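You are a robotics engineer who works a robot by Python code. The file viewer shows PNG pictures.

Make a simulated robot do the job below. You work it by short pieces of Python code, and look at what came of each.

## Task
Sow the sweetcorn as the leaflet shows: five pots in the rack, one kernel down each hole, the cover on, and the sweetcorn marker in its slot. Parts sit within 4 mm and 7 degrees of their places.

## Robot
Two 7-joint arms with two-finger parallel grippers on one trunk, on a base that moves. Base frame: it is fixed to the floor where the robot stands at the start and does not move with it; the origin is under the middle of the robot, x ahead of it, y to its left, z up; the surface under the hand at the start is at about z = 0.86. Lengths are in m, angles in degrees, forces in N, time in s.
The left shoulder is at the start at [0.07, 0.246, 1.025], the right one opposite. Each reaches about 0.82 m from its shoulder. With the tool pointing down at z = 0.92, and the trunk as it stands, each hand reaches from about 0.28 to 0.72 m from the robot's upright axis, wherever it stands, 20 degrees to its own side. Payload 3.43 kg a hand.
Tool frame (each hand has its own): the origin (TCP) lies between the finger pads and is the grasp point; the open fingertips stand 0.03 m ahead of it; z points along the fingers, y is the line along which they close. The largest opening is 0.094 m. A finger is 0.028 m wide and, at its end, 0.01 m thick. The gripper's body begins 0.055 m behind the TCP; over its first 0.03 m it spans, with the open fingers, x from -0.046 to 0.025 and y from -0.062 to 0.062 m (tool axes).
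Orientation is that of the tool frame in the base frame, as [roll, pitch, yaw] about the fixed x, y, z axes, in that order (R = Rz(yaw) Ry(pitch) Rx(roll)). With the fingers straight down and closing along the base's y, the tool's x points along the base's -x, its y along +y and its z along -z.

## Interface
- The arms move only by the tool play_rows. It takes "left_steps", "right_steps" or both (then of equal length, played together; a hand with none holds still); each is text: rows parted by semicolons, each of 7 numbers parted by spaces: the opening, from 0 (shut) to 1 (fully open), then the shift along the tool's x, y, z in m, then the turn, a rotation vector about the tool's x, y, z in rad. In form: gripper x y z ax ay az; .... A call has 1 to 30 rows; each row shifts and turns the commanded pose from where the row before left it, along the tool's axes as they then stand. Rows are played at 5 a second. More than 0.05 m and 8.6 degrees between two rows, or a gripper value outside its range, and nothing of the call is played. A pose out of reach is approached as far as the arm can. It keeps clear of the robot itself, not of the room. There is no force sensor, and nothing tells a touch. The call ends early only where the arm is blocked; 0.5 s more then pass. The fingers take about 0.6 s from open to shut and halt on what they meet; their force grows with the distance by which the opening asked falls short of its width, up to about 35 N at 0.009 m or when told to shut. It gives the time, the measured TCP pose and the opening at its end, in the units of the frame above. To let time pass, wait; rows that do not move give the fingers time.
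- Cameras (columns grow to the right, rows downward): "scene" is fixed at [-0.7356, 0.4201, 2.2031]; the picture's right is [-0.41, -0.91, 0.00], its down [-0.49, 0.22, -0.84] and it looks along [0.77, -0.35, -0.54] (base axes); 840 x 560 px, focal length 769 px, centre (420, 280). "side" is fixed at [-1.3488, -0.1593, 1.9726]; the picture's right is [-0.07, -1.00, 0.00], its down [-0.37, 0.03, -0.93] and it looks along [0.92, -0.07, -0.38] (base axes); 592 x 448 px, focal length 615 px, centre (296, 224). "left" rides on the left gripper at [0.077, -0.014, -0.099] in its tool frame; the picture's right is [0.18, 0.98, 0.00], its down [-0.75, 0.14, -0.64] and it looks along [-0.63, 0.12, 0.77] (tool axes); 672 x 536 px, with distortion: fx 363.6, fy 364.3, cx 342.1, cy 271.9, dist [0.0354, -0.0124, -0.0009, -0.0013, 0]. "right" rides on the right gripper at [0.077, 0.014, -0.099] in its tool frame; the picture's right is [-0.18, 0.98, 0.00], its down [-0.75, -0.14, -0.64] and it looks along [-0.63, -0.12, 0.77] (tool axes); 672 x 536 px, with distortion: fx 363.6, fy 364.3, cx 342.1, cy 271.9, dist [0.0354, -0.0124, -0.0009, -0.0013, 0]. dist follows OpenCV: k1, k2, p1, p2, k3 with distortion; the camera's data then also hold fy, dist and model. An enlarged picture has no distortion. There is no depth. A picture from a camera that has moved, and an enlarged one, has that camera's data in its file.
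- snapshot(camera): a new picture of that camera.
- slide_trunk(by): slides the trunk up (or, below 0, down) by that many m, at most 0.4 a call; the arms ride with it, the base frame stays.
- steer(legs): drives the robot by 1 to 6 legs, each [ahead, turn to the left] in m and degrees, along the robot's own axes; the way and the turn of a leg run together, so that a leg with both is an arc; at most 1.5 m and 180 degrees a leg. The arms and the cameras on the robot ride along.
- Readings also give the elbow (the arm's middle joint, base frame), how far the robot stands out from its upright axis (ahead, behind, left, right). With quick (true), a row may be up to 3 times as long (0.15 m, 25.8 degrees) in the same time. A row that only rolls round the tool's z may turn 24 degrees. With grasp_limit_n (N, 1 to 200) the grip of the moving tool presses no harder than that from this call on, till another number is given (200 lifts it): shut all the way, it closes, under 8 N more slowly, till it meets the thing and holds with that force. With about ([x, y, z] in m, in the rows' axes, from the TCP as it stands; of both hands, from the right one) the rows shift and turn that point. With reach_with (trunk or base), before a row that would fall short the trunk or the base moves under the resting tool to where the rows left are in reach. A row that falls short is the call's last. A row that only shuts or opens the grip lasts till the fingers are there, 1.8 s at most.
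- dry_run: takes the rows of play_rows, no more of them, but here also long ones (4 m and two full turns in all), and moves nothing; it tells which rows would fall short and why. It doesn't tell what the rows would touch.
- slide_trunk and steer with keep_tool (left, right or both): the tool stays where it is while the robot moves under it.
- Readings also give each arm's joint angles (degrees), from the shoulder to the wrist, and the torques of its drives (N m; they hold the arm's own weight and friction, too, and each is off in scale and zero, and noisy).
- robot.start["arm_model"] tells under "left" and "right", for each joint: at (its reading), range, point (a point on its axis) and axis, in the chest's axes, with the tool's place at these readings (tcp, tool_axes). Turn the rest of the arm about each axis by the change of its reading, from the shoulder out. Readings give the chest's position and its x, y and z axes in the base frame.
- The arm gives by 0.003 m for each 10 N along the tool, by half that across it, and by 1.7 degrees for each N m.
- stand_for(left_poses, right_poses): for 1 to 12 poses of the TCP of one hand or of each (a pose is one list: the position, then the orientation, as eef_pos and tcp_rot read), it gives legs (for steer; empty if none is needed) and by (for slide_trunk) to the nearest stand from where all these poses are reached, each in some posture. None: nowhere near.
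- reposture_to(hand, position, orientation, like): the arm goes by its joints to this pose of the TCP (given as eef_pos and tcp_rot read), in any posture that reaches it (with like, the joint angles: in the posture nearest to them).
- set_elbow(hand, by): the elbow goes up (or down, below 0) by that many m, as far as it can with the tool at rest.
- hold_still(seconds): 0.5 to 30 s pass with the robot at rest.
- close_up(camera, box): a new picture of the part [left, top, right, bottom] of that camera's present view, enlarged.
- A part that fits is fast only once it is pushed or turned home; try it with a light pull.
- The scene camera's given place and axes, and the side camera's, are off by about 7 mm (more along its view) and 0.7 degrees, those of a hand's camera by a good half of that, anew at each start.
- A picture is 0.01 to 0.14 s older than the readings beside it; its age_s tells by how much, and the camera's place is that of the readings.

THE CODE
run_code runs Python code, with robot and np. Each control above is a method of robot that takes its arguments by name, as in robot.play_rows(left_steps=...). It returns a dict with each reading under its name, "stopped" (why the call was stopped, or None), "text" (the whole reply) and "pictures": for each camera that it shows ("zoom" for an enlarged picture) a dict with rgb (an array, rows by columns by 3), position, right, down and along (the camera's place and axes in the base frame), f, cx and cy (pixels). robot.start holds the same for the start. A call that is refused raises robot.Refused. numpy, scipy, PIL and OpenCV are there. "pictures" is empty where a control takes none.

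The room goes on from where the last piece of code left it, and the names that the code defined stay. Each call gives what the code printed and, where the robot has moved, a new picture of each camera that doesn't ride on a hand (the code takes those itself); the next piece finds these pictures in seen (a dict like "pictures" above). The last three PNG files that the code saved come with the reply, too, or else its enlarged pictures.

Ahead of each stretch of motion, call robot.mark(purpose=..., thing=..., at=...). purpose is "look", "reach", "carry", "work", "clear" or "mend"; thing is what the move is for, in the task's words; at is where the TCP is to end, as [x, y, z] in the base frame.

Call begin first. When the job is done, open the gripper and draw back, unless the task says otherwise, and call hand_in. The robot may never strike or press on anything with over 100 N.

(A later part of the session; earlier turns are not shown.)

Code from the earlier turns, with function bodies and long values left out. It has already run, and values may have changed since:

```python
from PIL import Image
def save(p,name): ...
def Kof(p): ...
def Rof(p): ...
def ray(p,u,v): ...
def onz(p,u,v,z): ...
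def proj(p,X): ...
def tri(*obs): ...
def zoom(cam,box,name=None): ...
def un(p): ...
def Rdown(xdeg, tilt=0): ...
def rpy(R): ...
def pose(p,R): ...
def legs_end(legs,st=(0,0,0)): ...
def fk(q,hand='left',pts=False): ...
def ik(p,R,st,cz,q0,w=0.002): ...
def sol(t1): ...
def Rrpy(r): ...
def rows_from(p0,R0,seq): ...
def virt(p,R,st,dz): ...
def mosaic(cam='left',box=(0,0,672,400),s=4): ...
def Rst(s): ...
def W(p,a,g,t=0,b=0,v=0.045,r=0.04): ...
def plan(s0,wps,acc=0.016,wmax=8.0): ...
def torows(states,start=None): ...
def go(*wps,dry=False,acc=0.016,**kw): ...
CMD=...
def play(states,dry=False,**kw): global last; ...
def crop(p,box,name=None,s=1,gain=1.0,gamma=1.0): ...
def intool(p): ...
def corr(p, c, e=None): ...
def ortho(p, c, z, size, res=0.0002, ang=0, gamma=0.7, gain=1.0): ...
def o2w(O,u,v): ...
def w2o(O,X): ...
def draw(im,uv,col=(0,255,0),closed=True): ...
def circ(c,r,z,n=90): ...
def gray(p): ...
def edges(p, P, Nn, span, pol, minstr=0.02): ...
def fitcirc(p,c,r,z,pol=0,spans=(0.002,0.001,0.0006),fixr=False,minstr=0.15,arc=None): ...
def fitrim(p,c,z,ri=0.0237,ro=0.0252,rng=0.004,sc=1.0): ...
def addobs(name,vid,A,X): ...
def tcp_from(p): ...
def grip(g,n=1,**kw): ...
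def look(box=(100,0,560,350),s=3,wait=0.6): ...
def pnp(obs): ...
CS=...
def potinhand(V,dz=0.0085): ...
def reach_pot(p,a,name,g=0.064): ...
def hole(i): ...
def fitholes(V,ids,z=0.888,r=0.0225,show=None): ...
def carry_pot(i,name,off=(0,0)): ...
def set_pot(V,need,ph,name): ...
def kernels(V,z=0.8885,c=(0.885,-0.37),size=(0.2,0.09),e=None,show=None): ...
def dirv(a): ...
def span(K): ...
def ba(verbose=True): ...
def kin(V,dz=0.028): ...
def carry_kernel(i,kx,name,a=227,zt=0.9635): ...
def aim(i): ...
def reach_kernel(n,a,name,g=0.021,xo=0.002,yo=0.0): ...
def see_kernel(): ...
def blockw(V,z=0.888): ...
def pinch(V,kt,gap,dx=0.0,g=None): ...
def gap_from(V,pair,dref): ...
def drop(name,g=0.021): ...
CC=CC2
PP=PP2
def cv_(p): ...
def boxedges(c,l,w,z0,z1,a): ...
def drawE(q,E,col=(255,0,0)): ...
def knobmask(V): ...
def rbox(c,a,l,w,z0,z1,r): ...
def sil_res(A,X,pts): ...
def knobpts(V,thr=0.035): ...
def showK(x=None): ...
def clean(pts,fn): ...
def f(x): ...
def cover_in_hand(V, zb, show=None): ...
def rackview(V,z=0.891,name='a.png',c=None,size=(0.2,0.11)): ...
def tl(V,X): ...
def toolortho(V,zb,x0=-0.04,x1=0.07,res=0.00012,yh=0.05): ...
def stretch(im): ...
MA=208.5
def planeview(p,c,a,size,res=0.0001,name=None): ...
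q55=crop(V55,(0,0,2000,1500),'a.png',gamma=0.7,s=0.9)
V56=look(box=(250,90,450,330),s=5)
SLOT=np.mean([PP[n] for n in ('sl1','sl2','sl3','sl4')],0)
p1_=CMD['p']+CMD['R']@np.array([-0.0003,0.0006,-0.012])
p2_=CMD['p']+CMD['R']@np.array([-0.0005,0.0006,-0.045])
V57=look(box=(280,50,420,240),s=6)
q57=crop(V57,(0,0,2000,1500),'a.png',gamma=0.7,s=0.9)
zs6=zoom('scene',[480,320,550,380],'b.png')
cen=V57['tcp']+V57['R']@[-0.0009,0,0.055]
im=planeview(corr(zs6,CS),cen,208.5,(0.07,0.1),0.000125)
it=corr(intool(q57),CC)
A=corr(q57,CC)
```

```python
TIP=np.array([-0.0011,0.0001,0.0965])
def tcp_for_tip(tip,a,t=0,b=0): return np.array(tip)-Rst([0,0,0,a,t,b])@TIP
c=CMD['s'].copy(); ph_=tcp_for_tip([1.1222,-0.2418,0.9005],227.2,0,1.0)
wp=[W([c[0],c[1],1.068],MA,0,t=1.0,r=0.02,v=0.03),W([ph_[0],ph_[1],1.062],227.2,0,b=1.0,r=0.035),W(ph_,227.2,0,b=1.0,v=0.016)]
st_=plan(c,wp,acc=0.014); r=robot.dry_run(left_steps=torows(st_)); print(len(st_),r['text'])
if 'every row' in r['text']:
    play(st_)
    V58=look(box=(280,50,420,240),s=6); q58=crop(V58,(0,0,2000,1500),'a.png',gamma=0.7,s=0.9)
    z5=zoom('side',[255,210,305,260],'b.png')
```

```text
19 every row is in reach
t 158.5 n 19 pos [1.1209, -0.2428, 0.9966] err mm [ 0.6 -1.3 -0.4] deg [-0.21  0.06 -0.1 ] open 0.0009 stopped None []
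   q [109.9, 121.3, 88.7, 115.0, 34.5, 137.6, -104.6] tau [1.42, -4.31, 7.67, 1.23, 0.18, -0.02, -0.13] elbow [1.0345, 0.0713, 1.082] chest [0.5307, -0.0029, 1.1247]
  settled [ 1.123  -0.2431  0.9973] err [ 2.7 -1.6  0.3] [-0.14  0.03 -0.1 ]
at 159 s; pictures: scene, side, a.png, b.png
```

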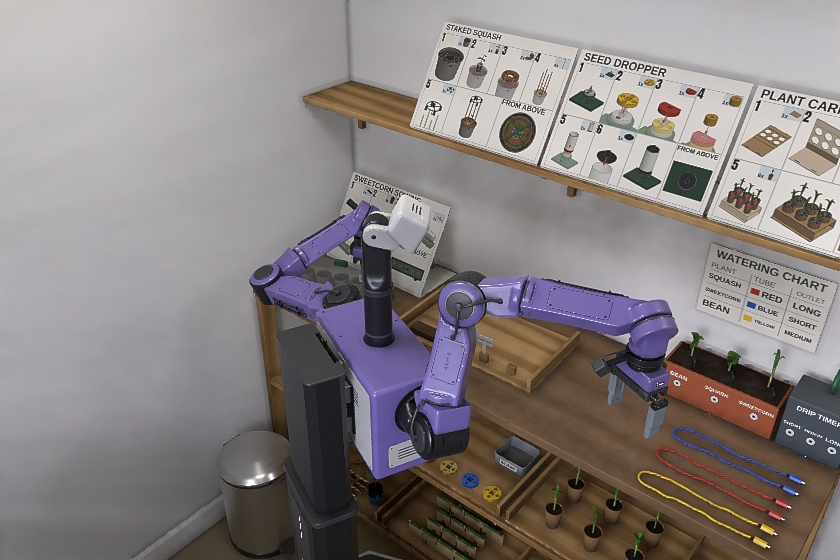

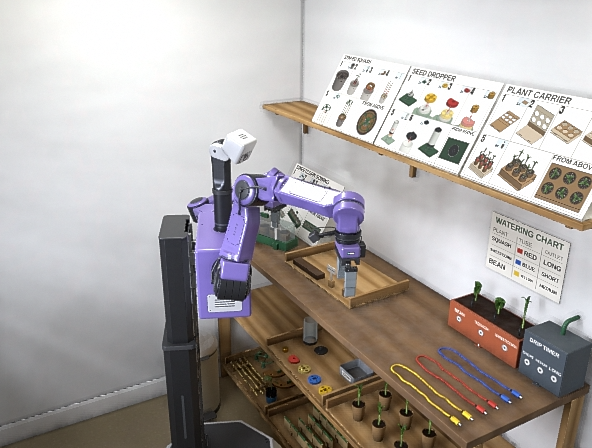

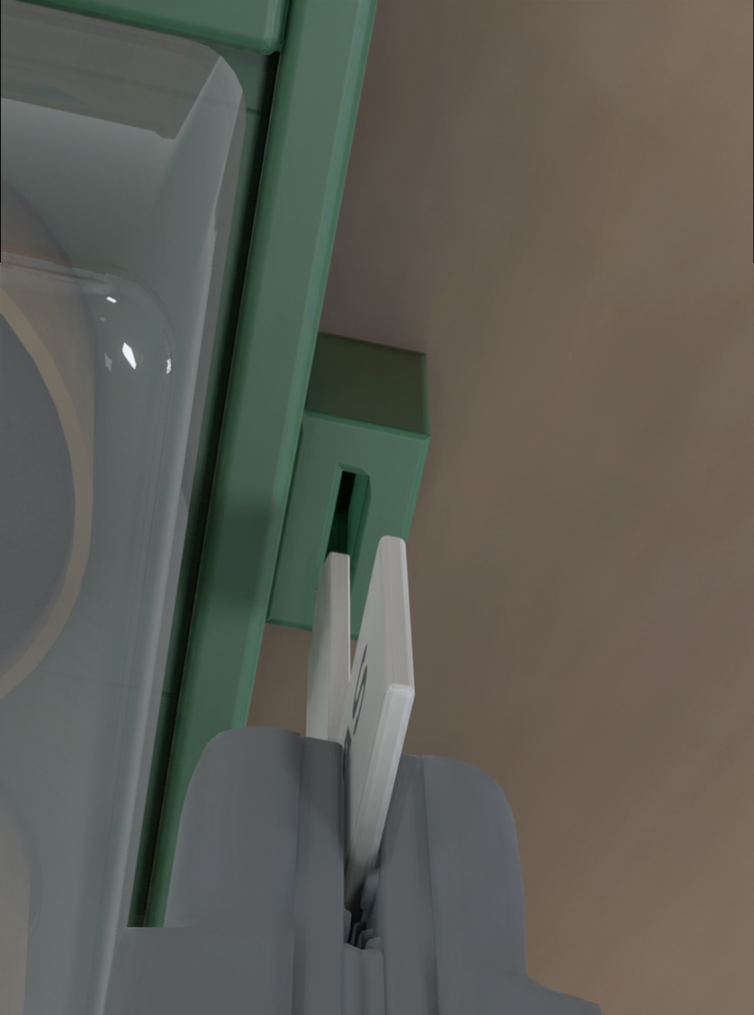

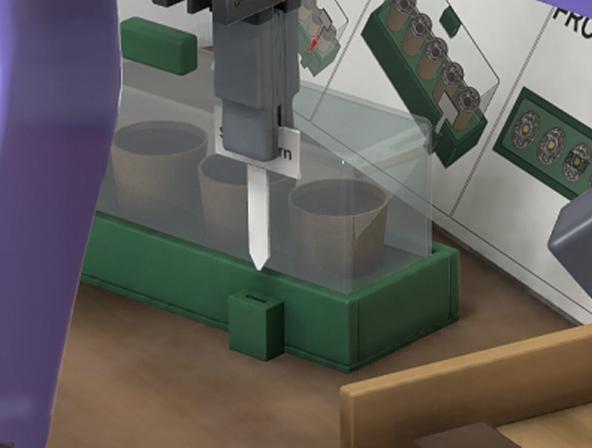

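```python
qq=crop(V58,(270,400,530,760),'a.png',gamma=0.6,s=3)
A=corr(q58,CC)
for z in (0.887,0.8885,0.890):
    print(z,'blk',[tl(V58,onz(A,*uv,z)) for uv in [(430,436),(303,408),(267,622),(357,639)]],'slot',[tl(V58,onz(A,*uv,z)) for uv in [(337,463),(369,474)]])
print('cover foot',[tl(V58,onz(A,*uv,0.894)) for uv in [(244,120),(205,400),(145,780)]])
print('plate corners',[tl(V58,onz(A,*uv,0.894)) for uv in [(262,113),(172,694)]])
```

```text
0.887 blk [array([0.0105, 0.0087, 0.1102]), array([ 0.0108, -0.0051,  0.1104]), array([-0.0134, -0.0049,  0.1104]), array([-0.0134,  0.0055,  0.1102])] slot [array([ 0.0058, -0.0005,  0.1103]), array([0.0053, 0.0032, 0.1103])]
0.8885 blk [array([0.011 , 0.0086, 0.1087]), array([ 0.0113, -0.0051,  0.1089]), array([-0.0127, -0.0049,  0.1089]), array([-0.0127,  0.0054,  0.1087])] slot [array([ 0.0063, -0.0006,  0.1088]), array([0.0058, 0.003 , 0.1088])]
0.89 blk [array([0.0115, 0.0084, 0.1072]), array([ 0.0118, -0.0052,  0.1074]), array([-0.0121, -0.005 ,  0.1074]), array([-0.0121,  0.0053,  0.1072])] slot [array([ 0.0069, -0.0007,  0.1073]), array([0.0064, 0.0029, 0.1073])]
cover foot [array([ 0.038 , -0.0155,  0.1037]), array([ 0.0119, -0.0154,  0.1036]), array([-0.0321, -0.0159,  0.1036])]
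plate corners [array([ 0.0389, -0.0139,  0.1037]), array([-0.0208, -0.0143,  0.1035])]
at 159 s; pictures: a.png
```

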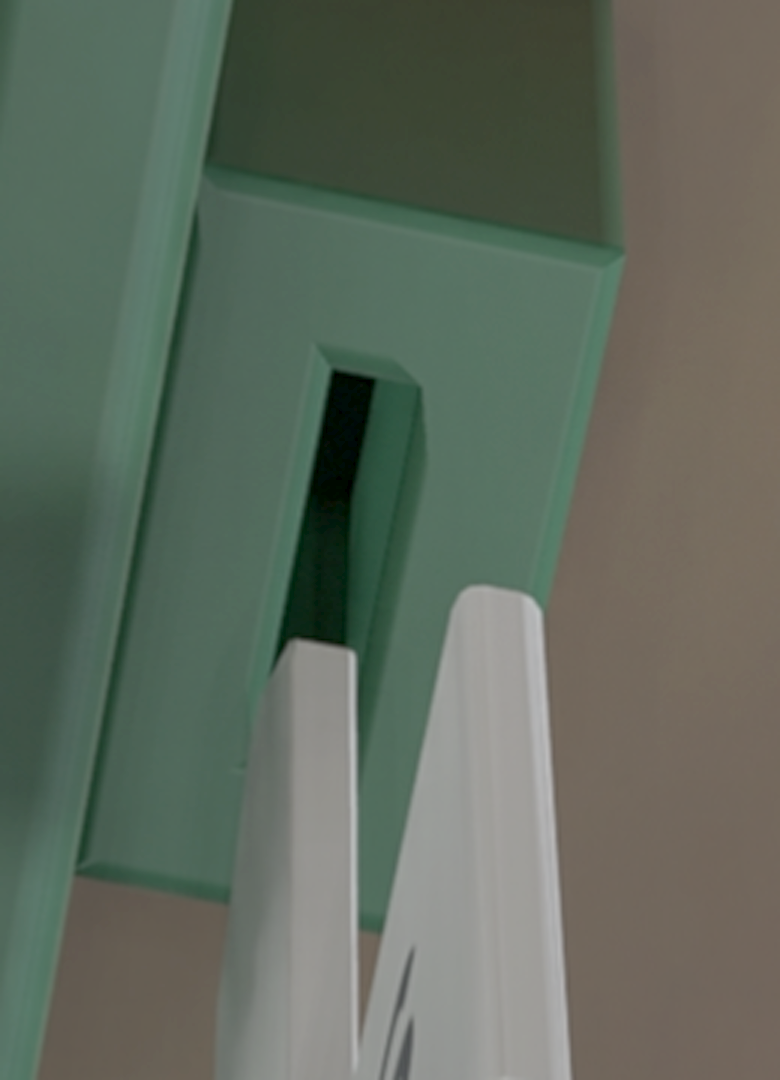

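```python
def slot_in_tool(V,show='a.png'):
    q=crop(V,(270,400,530,760),show,gamma=0.6,s=3); return corr(q,CC)
A=corr(qq,CC); print([tl(V58,onz(A,*uv,0.8877)) for uv in [(332,370),(420,387),(275,660),(360,675)]])
t=CMD['p']+np.r_[0.0014*dirv(227.2-90),-0.009]
go(W(t,227.2,0,b=1.0,v=0.005),acc=0.005)
V59=look(box=(280,50,420,240),s=6); A59=slot_in_tool(V59)
z6=zoom('side',[255,210,305,260],'b.png')
```

```text
[array([0.0054, 0.0002, 0.1096]), array([0.0054, 0.0031, 0.1096]), array([-0.0045,  0.0002,  0.1096]), array([-0.0044,  0.003 ,  0.1096])]
t 159.6 n 3 pos [1.1183, -0.2409, 0.9875] err mm [-1.  -0.3 -0.5] deg [-0.21  0.06 -0.1 ] open 0.0009 stopped None []
   q [110.7, 122.2, 86.9, 115.8, 34.6, 136.1, -103.7] tau [1.26, -4.64, 7.62, 1.1, 0.22, 0.02, -0.13] elbow [1.0338, 0.0723, 1.0788] chest [0.5307, -0.0028, 1.1247]
  settled [ 1.1209 -0.2416  0.9879] err [ 1.7 -1.  -0.1] [-0.01  0.08 -0.04]
at 160 s; pictures: scene, side, a.png, b.png
```

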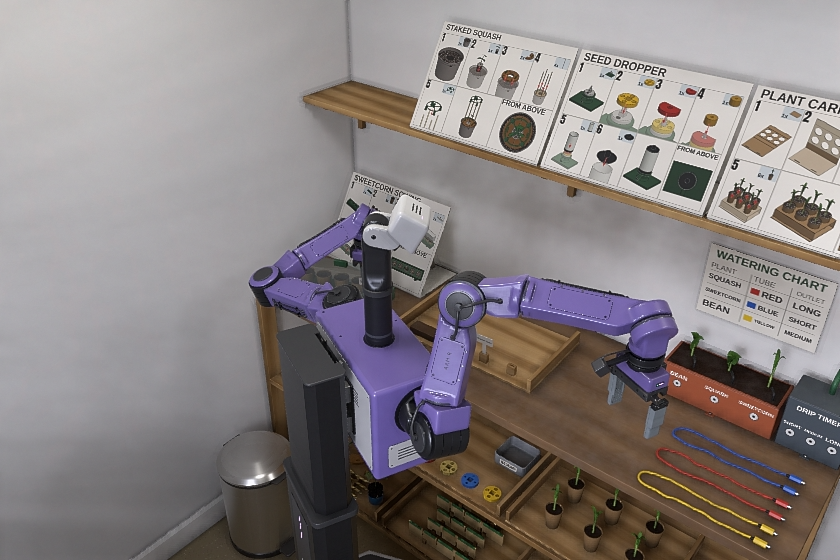

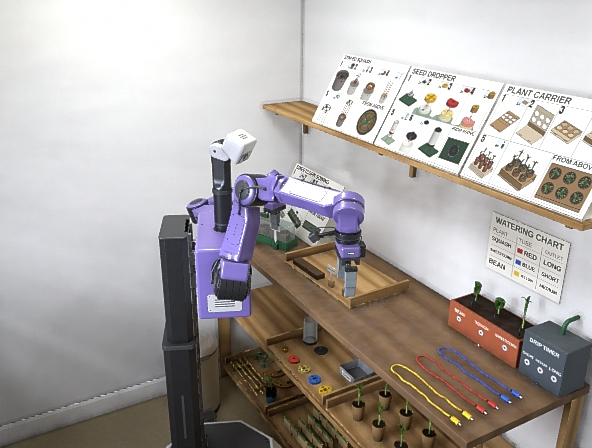

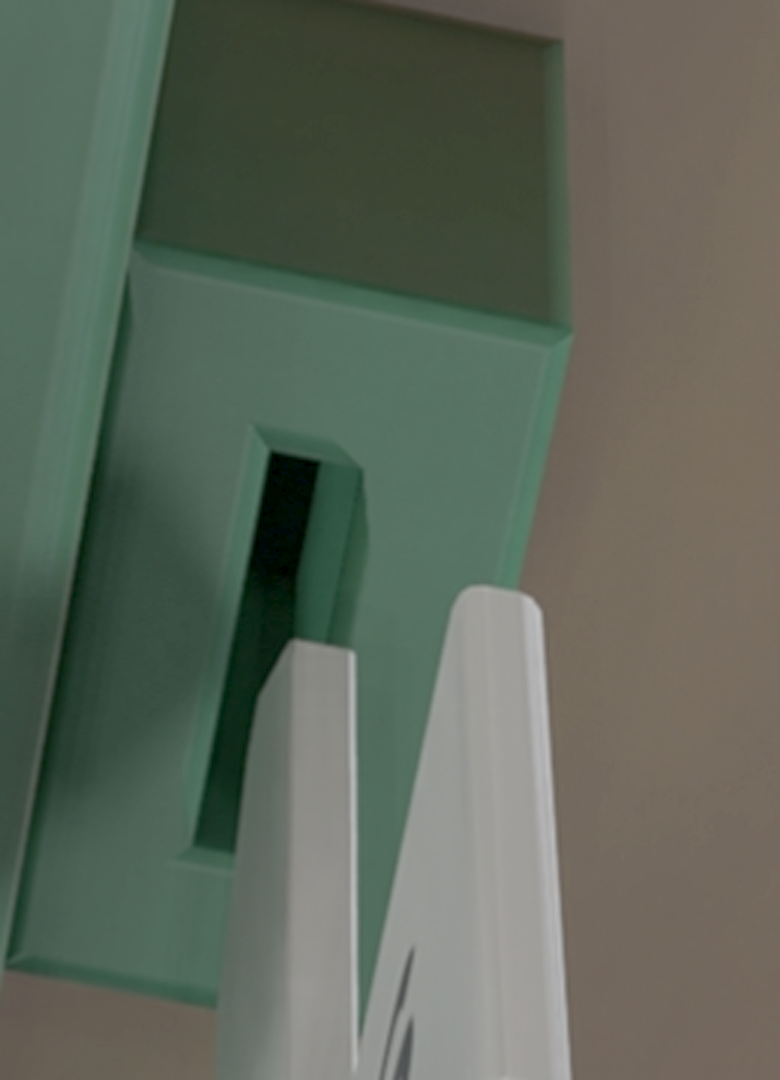

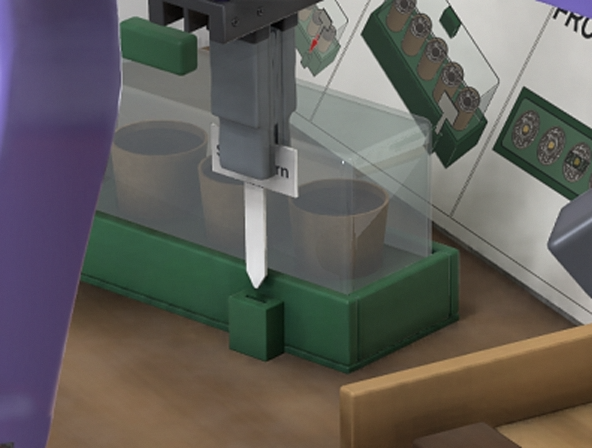

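```python
print('slot',[tl(V59,onz(A59,*uv,0.8872)) for uv in [(271,450),(362,469),(193,847)]])
print('block',[tl(V59,onz(A59,*uv,0.8872)) for uv in [(134,240),(573,331),(6,970)]])
it=corr(intool(A59),np.zeros(6)); it=corr(intool(crop(V59,(270,400,530,760),s=3)),CC)
print('stem shoulder',onz(it,293,640,0.088),onz(it,355,652,0.088),'far shoulder/back face',onz(it,258,700,0.0965))
```

```text
slot [array([ 0.0057, -0.0018,  0.1008]), array([0.0057, 0.0011, 0.1007]), array([-0.0075, -0.0019,  0.1007])]
block [array([ 0.0113, -0.0071,  0.1008]), array([0.0112, 0.0067, 0.1006]), array([-0.0129, -0.0072,  0.1008])]
stem shoulder [ 0.005  -0.0009  0.088 ] [0.005 0.001 0.088] far shoulder/back face [-0.0005 -0.001   0.0965]
at 160 s; pictures: none, as the robot has not moved
```

```python
robot.mark(purpose='work',thing='sweetcorn marker',at=[float(CMD['p'][0]),float(CMD['p'][1]),0.961])
s=CMD['s'].copy(); rows=[]
for dy,dz in ((-0.0003,0.002),(-0.0004,0.005),(-0.0004,0.009)):
    q=s.copy(); q[:2]+=dy*dirv(227.2-90); q[2]-=dz; rows.append(q)
play(rows)
V60=look(box=(280,50,420,240),s=6); A60=slot_in_tool(V60)
z7=zoom('side',[255,210,305,260],'b.png')
```

```text
t 160.7 n 3 pos [1.1206, -0.2404, 0.9799] err mm [1.  0.5 0.9] deg [-0.21  0.06 -0.1 ] open 0.0009 stopped None []
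   q [111.5, 122.8, 85.1, 116.2, 34.7, 134.6, -102.8] tau [1.15, -4.81, 7.74, 1.43, 0.2, 0.08, -0.12] elbow [1.0326, 0.0718, 1.0745] chest [0.5307, -0.0029, 1.1247]
  settled [ 1.1195 -0.2404  0.9795] err [-0.   0.4  0.5] [-0.12  0.04 -0.08]
at 161 s; pictures: scene, side, a.png, b.png
```

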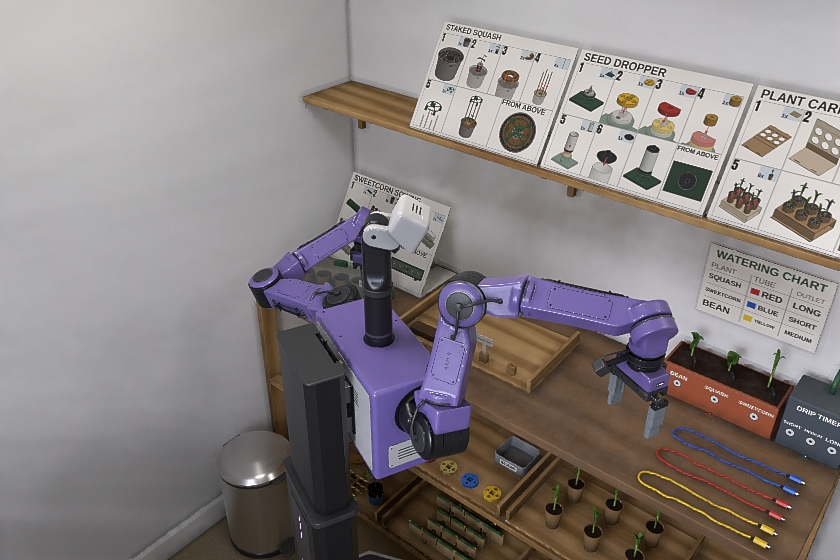

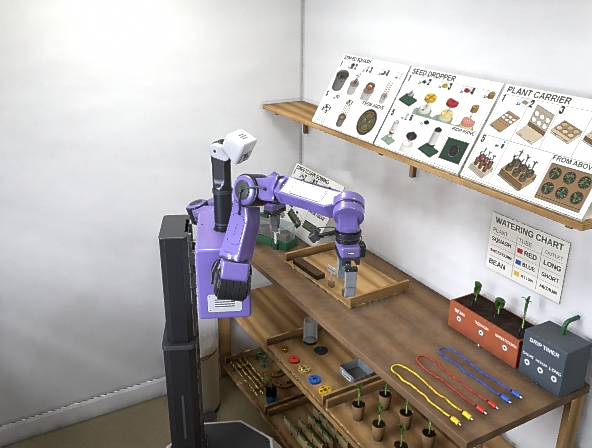

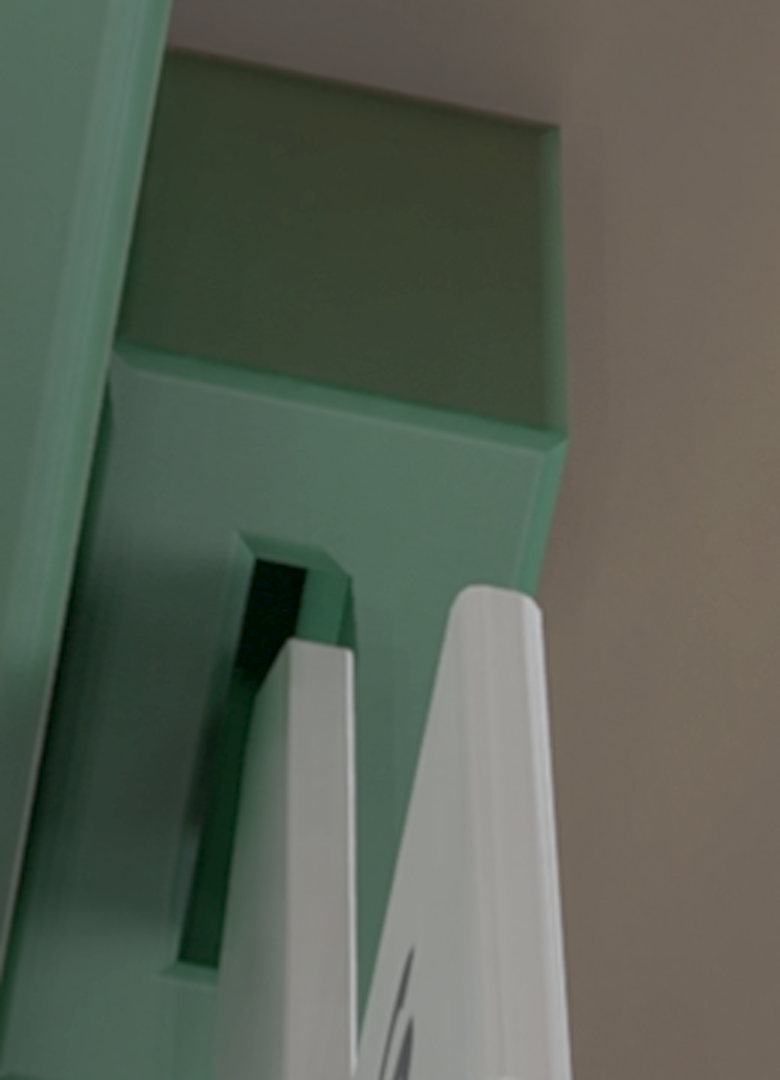

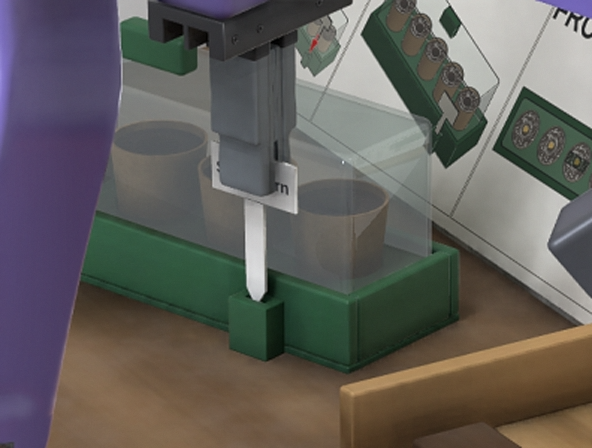

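```python
print('slot',[tl(V60,onz(A60,*uv,0.8872)) for uv in [(255,558),(352,577),(177,962)]])
o,d=ray(A60,558,126); top_=onz(A60,567,437,0.8872); print('block foot',o+d*((top_-o)[:2]@dirv(227.2))/(d[:2]@dirv(227.2)))
t=CMD['p']+np.r_[-0.0006*dirv(227.2-90),-0.0215]
go(W(t,227.2,0,b=1.0,v=0.006),acc=0.005)
V61=look(box=(280,50,420,240),s=6); A61=crop(V61,(0,0,2000,1500),'a.png',gamma=0.7,s=0.9)
z8=zoom('side',[255,210,305,260],'b.png')
```

```text
slot [array([ 0.0055, -0.0022,  0.0924]), array([0.0055, 0.0008, 0.0923]), array([-0.0077, -0.0022,  0.0923])]
block foot [ 1.1086 -0.2455  0.8591]
t 162.2 n 5 pos [1.1196, -0.2412, 0.957] err mm [-0.4  0.1 -0.5] deg [-0.22  0.2  -0.1 ] open 0.0009 stopped None []
   q [113.3, 124.0, 80.6, 116.3, 34.9, 130.7, -100.7] tau [1.05, -4.96, 7.64, 2.22, 0.15, 0.01, -0.13] elbow [1.0291, 0.0779, 1.0673] chest [0.5307, -0.0029, 1.1247]
  settled [ 1.1214 -0.2425  0.9577] err [ 1.4 -1.2  0.2] [-0.04  0.07 -0.03]
at 162 s; pictures: scene, side, a.png, b.png
```

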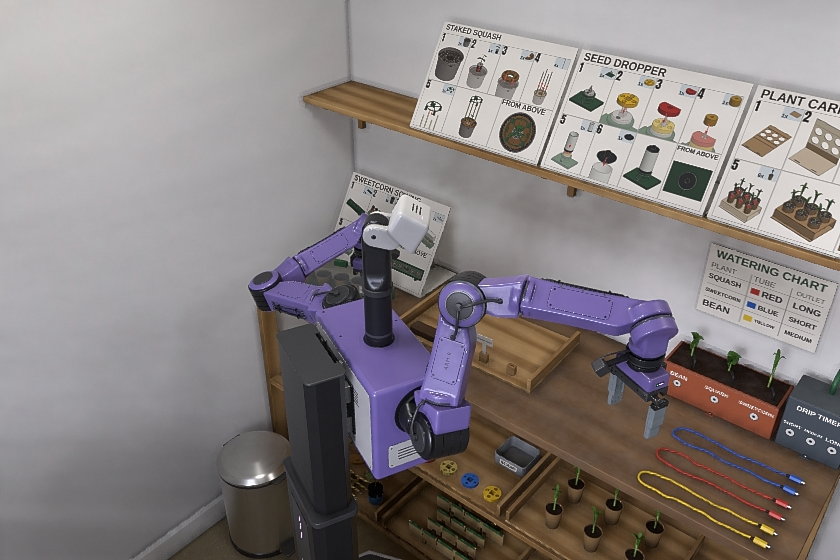

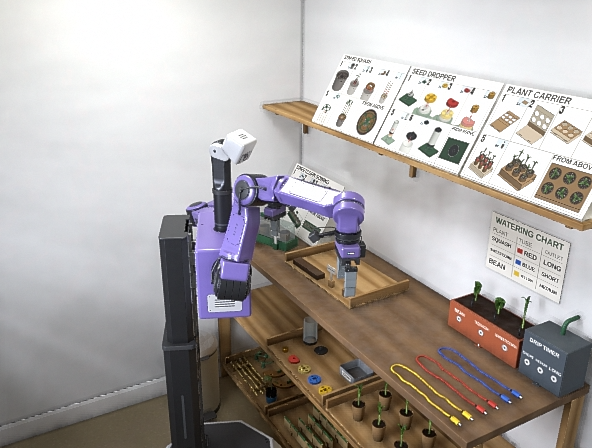

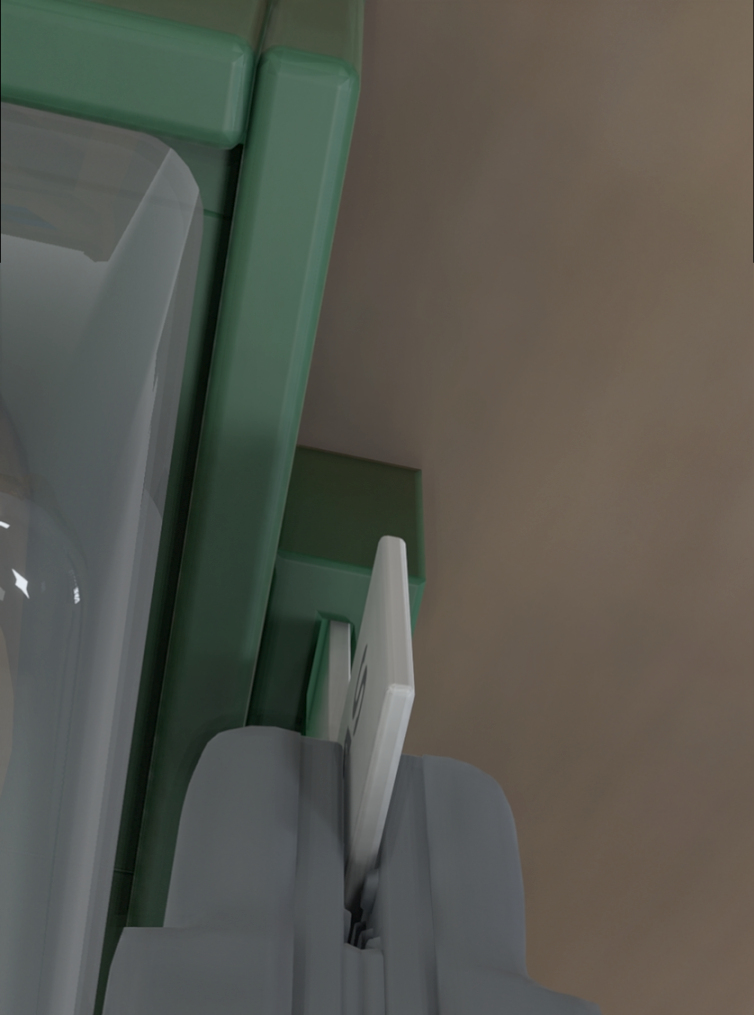

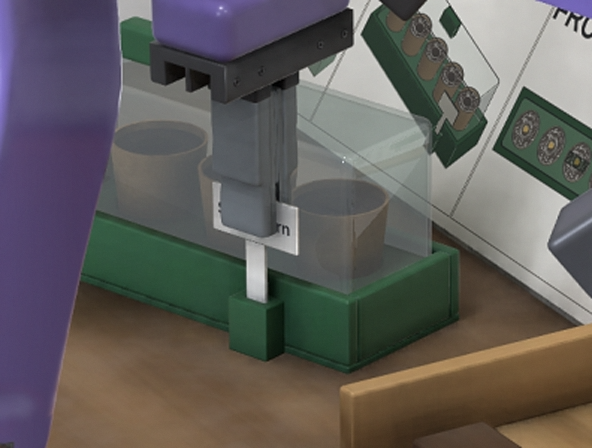

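```python
s=CMD['s'].copy(); s[2]-=0.0025; play([s])
V62=look(box=(280,50,420,240),s=6); A62=crop(V62,(0,0,2000,1500),'a.png',gamma=0.7,s=0.9)
```

```text
t 163.0 n 1 pos [1.1196, -0.2409, 0.9569] err mm [-0.4  0.4  1.9] deg [-0.29  0.13 -0.1 ] open 0.0009 stopped None []
   q [113.5, 124.1, 80.5, 116.2, 34.9, 130.5, -100.7] tau [-0.49, -5.3, 6.34, 1.36, 0.08, 0.01, -0.14] elbow [1.0294, 0.0802, 1.063] chest [0.5308, -0.0025, 1.1246]
  settled [ 1.1215 -0.2414  0.9575] err [ 1.5 -0.2  2.5] [-0.24 -0.03 -0.03]
at 163 s; pictures: scene, side, a.png
```

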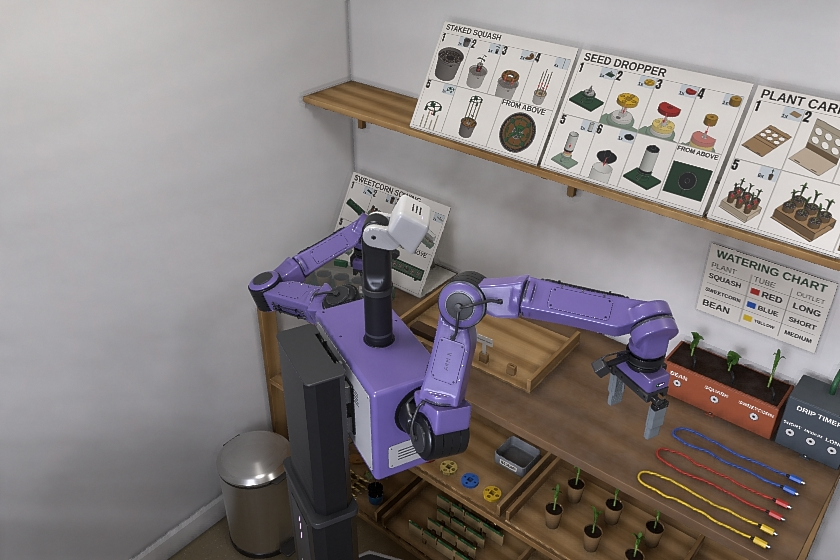

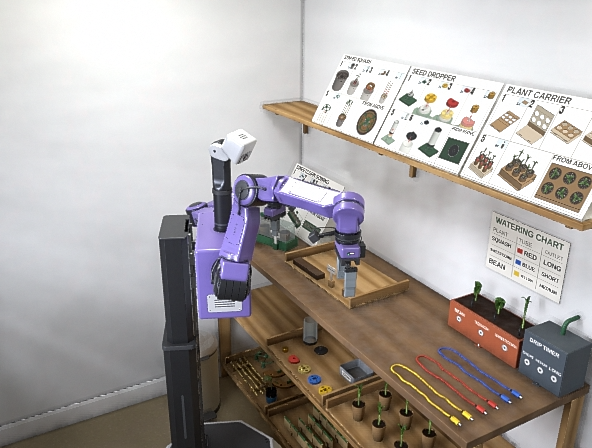

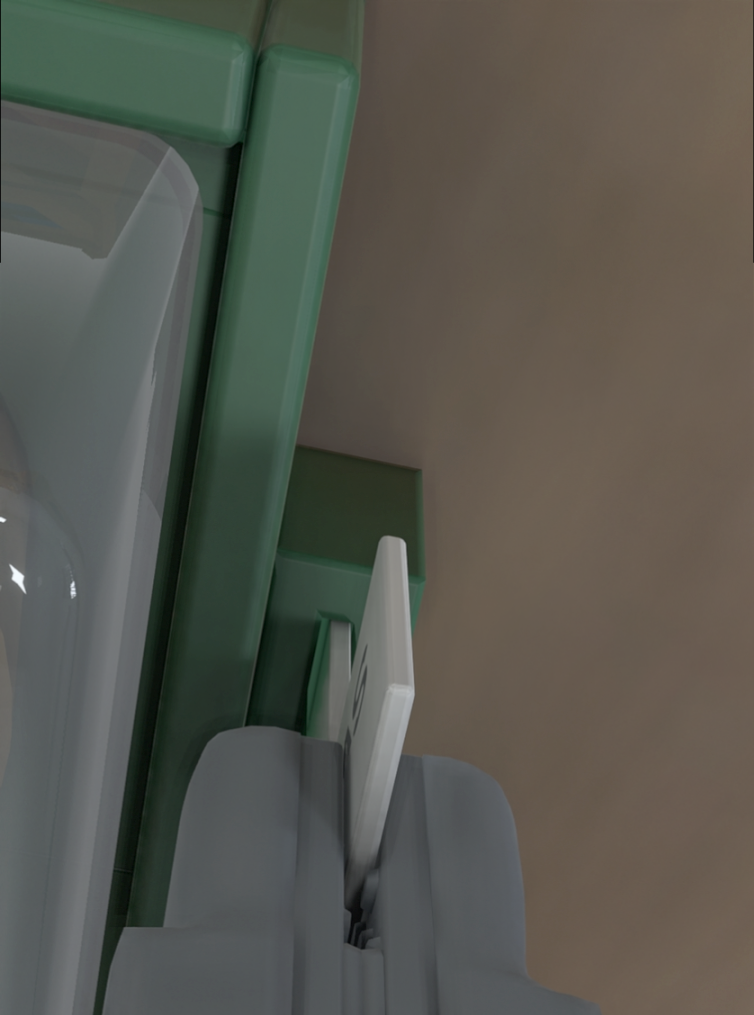

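```python
robot.mark(purpose='clear',thing='sweetcorn marker',at=[1.0,-0.30,1.08])
s=CMD['s'].copy(); s[2]+=0.0023; s[:2]+=0.0005*dirv(227.2-90); s[6]=0.005; play([s,s])
V63=look(box=(280,50,420,280),s=5); A63=crop(V63,(0,0,2000,1500),'a.png',gamma=0.7,s=0.9)
```

```text
t 163.7 n 2 pos [1.1194, -0.2399, 0.9567] err mm [-0.2  1.  -0.6] deg [-0.29  0.13 -0.1 ] open 0.0039 stopped None []
   q [113.3, 124.2, 80.7, 116.3, 34.9, 130.6, -100.9] tau [0.28, -6.01, 8.06, 1.99, 0.15, 0.11, -0.15] elbow [1.029, 0.0744, 1.064] chest [0.5309, -0.0042, 1.1248]
  settled [ 1.1207 -0.241   0.9578] err [ 1.1 -0.1  0.5] [-0.13  0.06 -0.06]
at 164 s; pictures: scene, side, a.png
```

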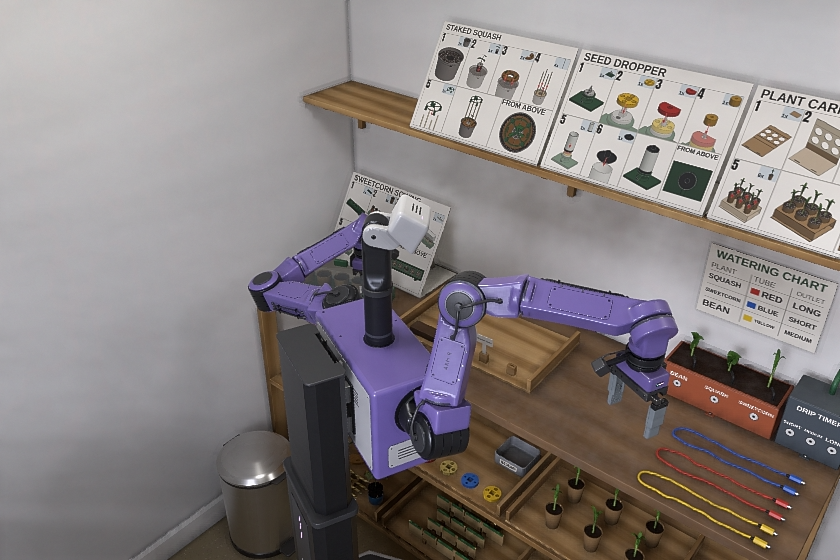

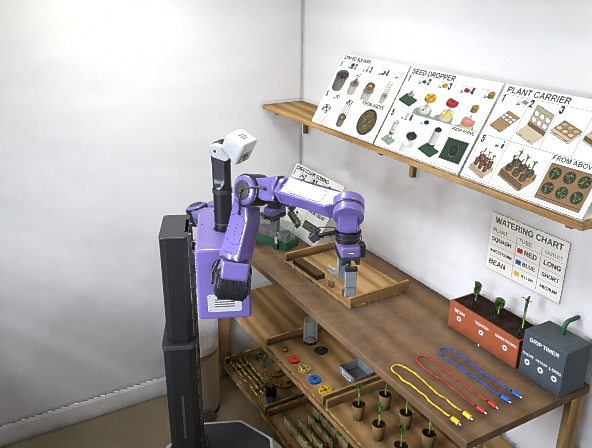

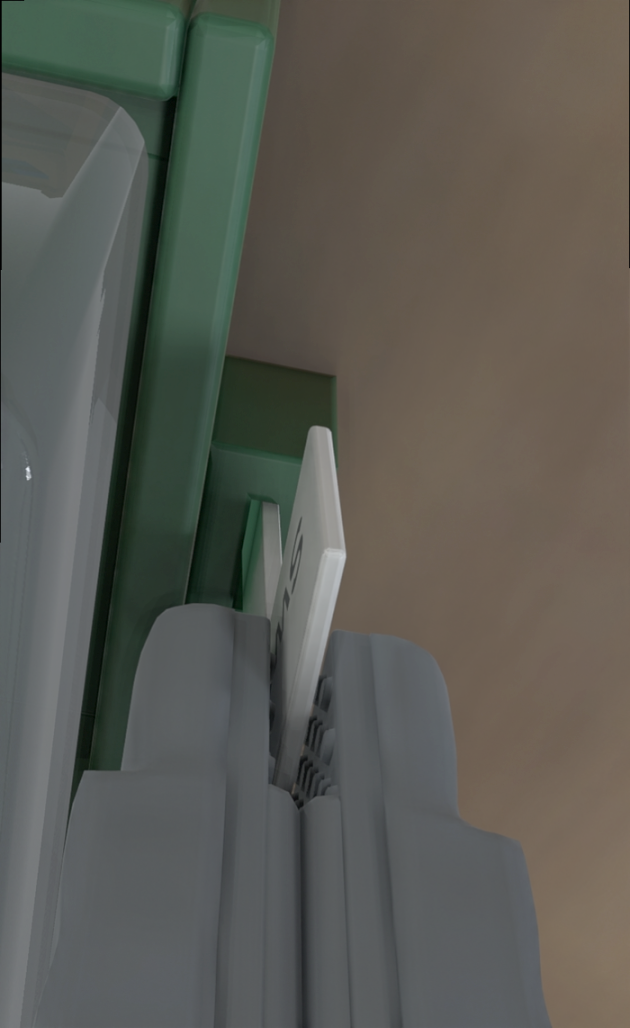

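```python
c=np.array(CMD['s']); print(c)
d=np.array(dirv(137.2)); print(d)
p1=[c[0]+0.0007*d[0],c[1]+0.0007*d[1],0.982]
p2=[c[0]+0.008*d[0],c[1]+0.008*d[1],1.03]
p3=[1.0,-0.30,1.08]
try:
    r=go(W(p1,227.2,0.005,b=1,v=0.008,r=0.004), W(p2,227.2,0.005,r=0.02), W(p3,227.2,0.094),dry=True)
    print(r if not isinstance(r,dict) else r.get('text'))
except Exception as e: print('ERR',e)
print(CMD['s'])
```

```text
[  1.1196  -0.2409   0.9573 227.2      0.       1.       0.005 ]
[-0.7337  0.6794]
10 rows: every row is in reach
None
[  1.1196  -0.2409   0.9573 227.2      0.       1.       0.005 ]
at 164 s; pictures: scene, side
```

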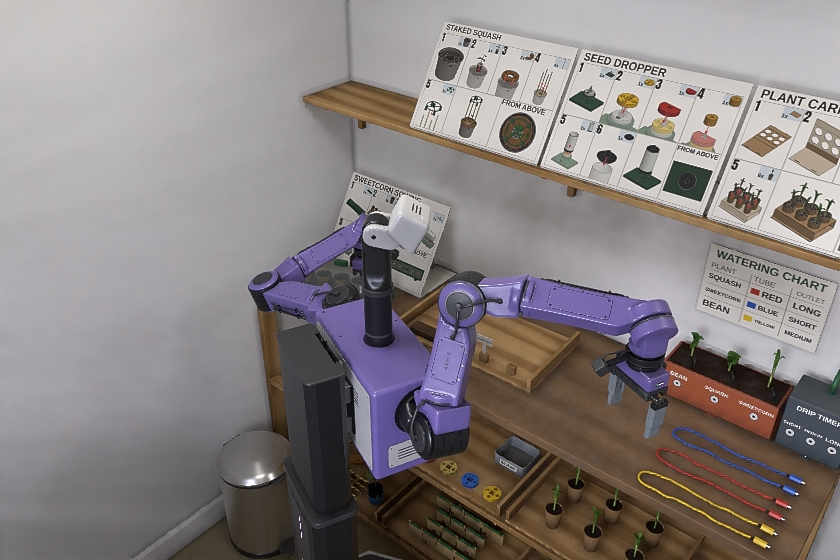

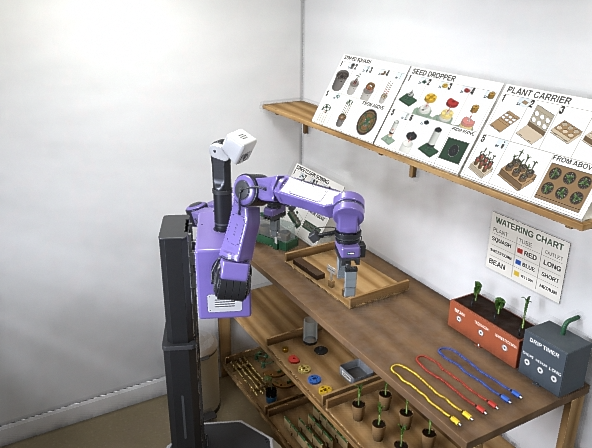

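```python
robot.mark(purpose='clear',thing='sweetcorn marker',at=p3)
go(W(p1,227.2,0.005,b=1,v=0.008,r=0.004), W(p2,227.2,0.005,r=0.02), W(p3,227.2,0.094))
V=robot.snapshot(camera='left')['pictures']['left']
from PIL import Image
Image.fromarray(np.asarray(V['rgb']).astype(np.uint8)).resize((1344,1072),Image.LANCZOS).save('l.png')
zoom('side',[245,205,315,260],'a.png')
zoom('scene',[280,235,390,315],'b.png')
```

```text
t 166.2 n 10 pos [0.9995, -0.3012, 1.0786] err mm [-0.5 -1.2 -1.4] deg [ 0.01 -0.28  0.1 ] open 0.0937 stopped None []
   q [107.5, 103.4, 100.9, 122.5, 35.3, 155.6, -91.0] tau [4.45, -4.07, 6.65, -0.55, 0.24, 0.01, -0.11] elbow [1.067, -0.0087, 1.1197] chest [0.5309, -0.0043, 1.1248]
at 166 s; pictures: scene, side, l.png, a.png, b.png
```

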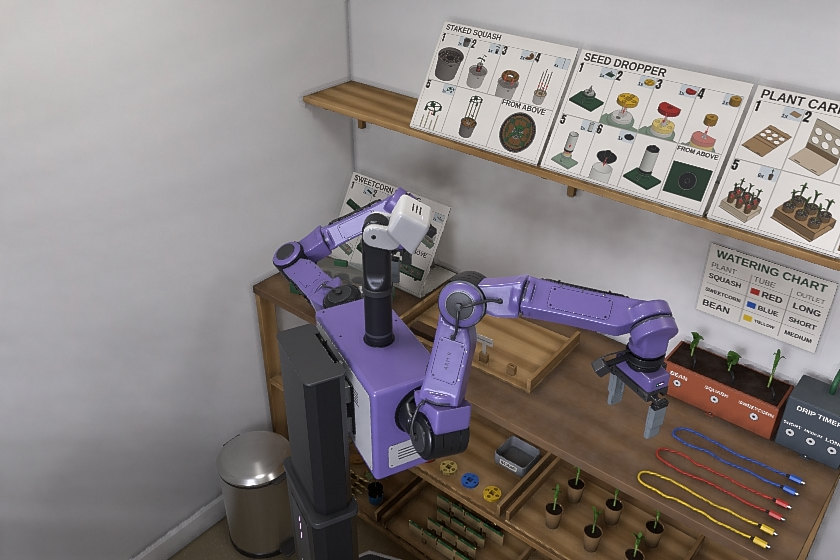

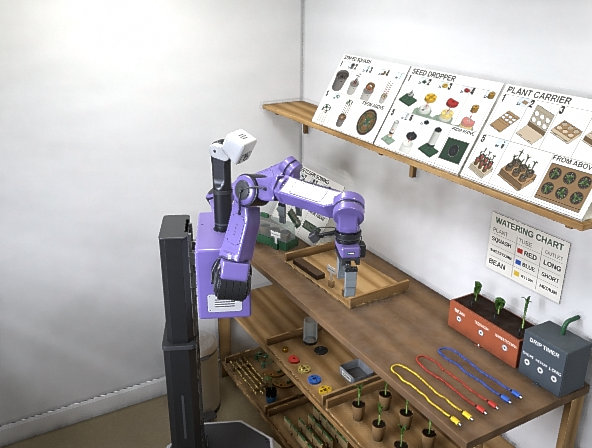

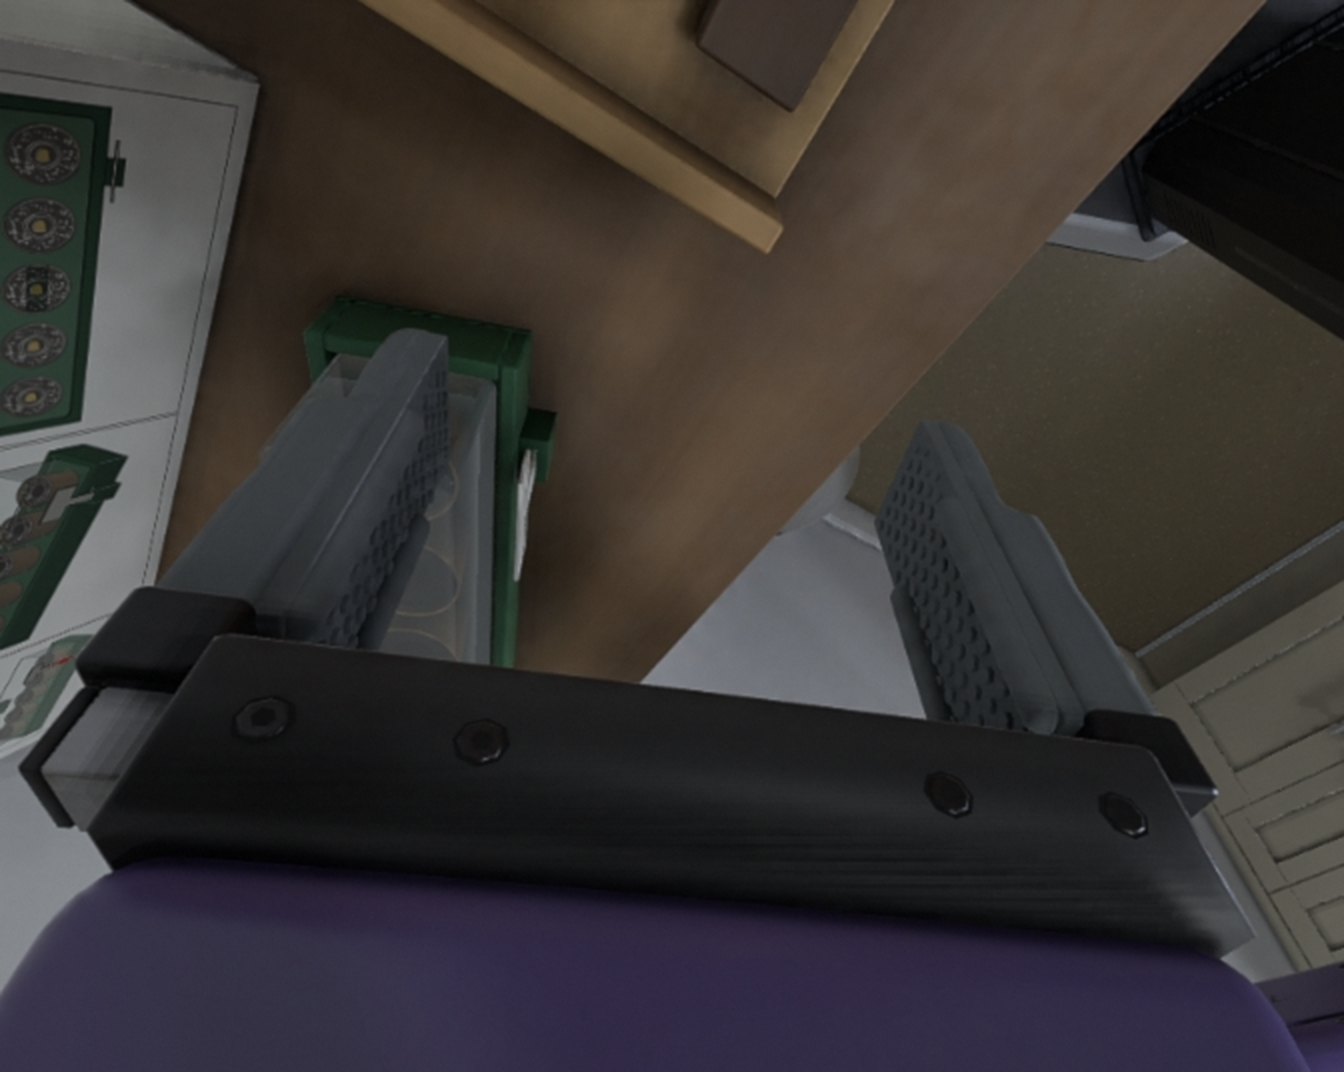

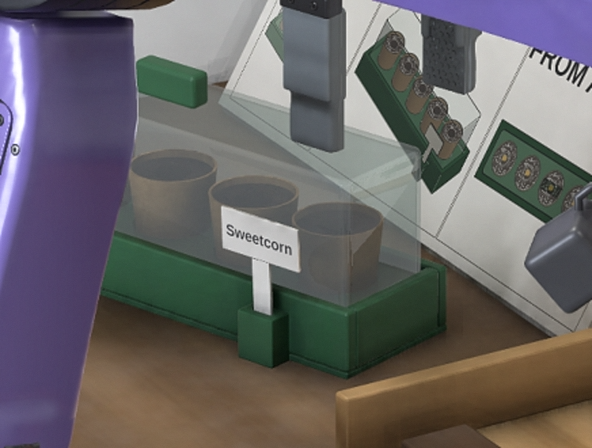

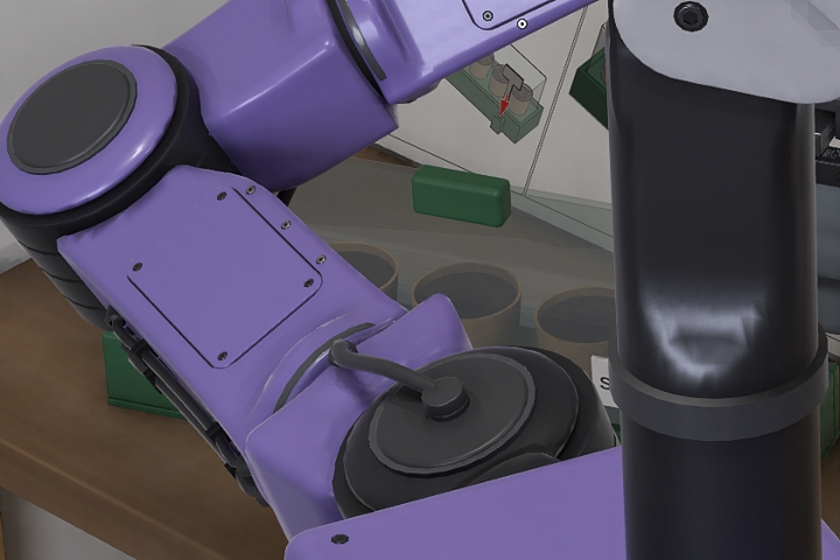

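```python
zoom('left',[140,135,300,340],'a.png')
zoom('side',[280,230,415,315],'b.png')
zoom('scene',[400,275,600,400],'c.png')
```

```text
at 166 s; pictures: a.png, b.png, c.png
```

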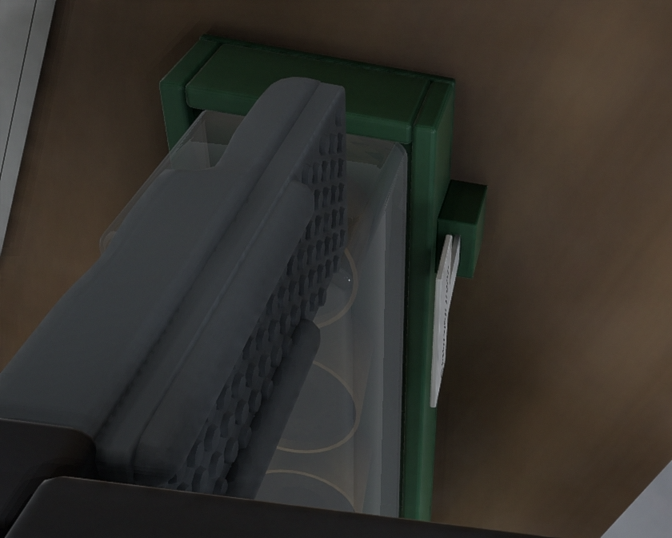

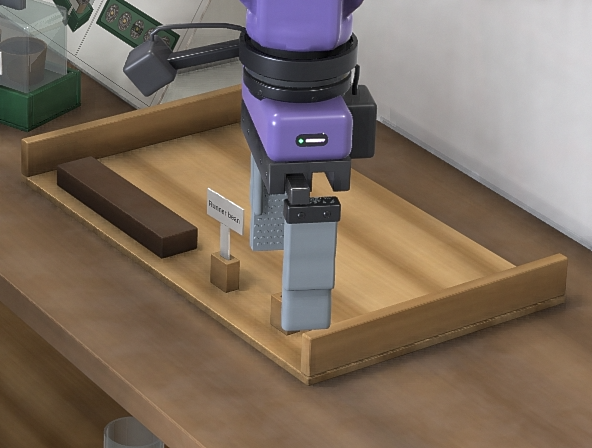

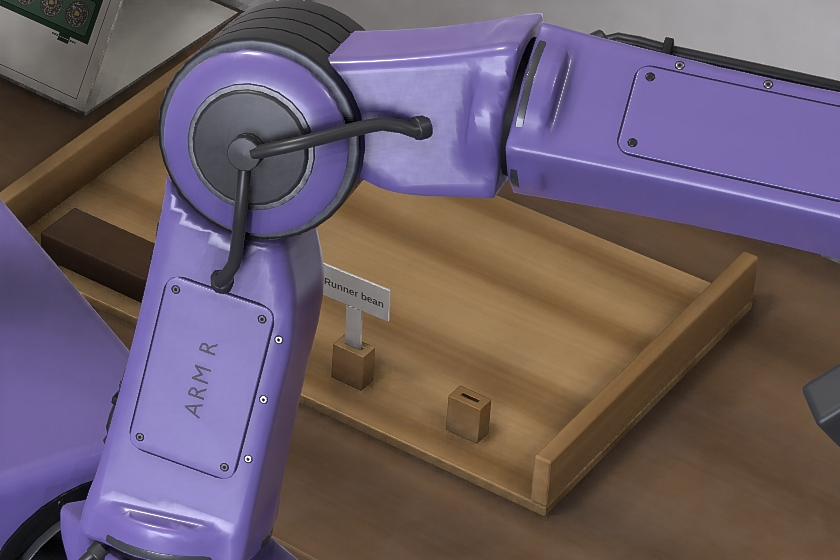

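Request:
hand_in()

```text
Handed in.
```

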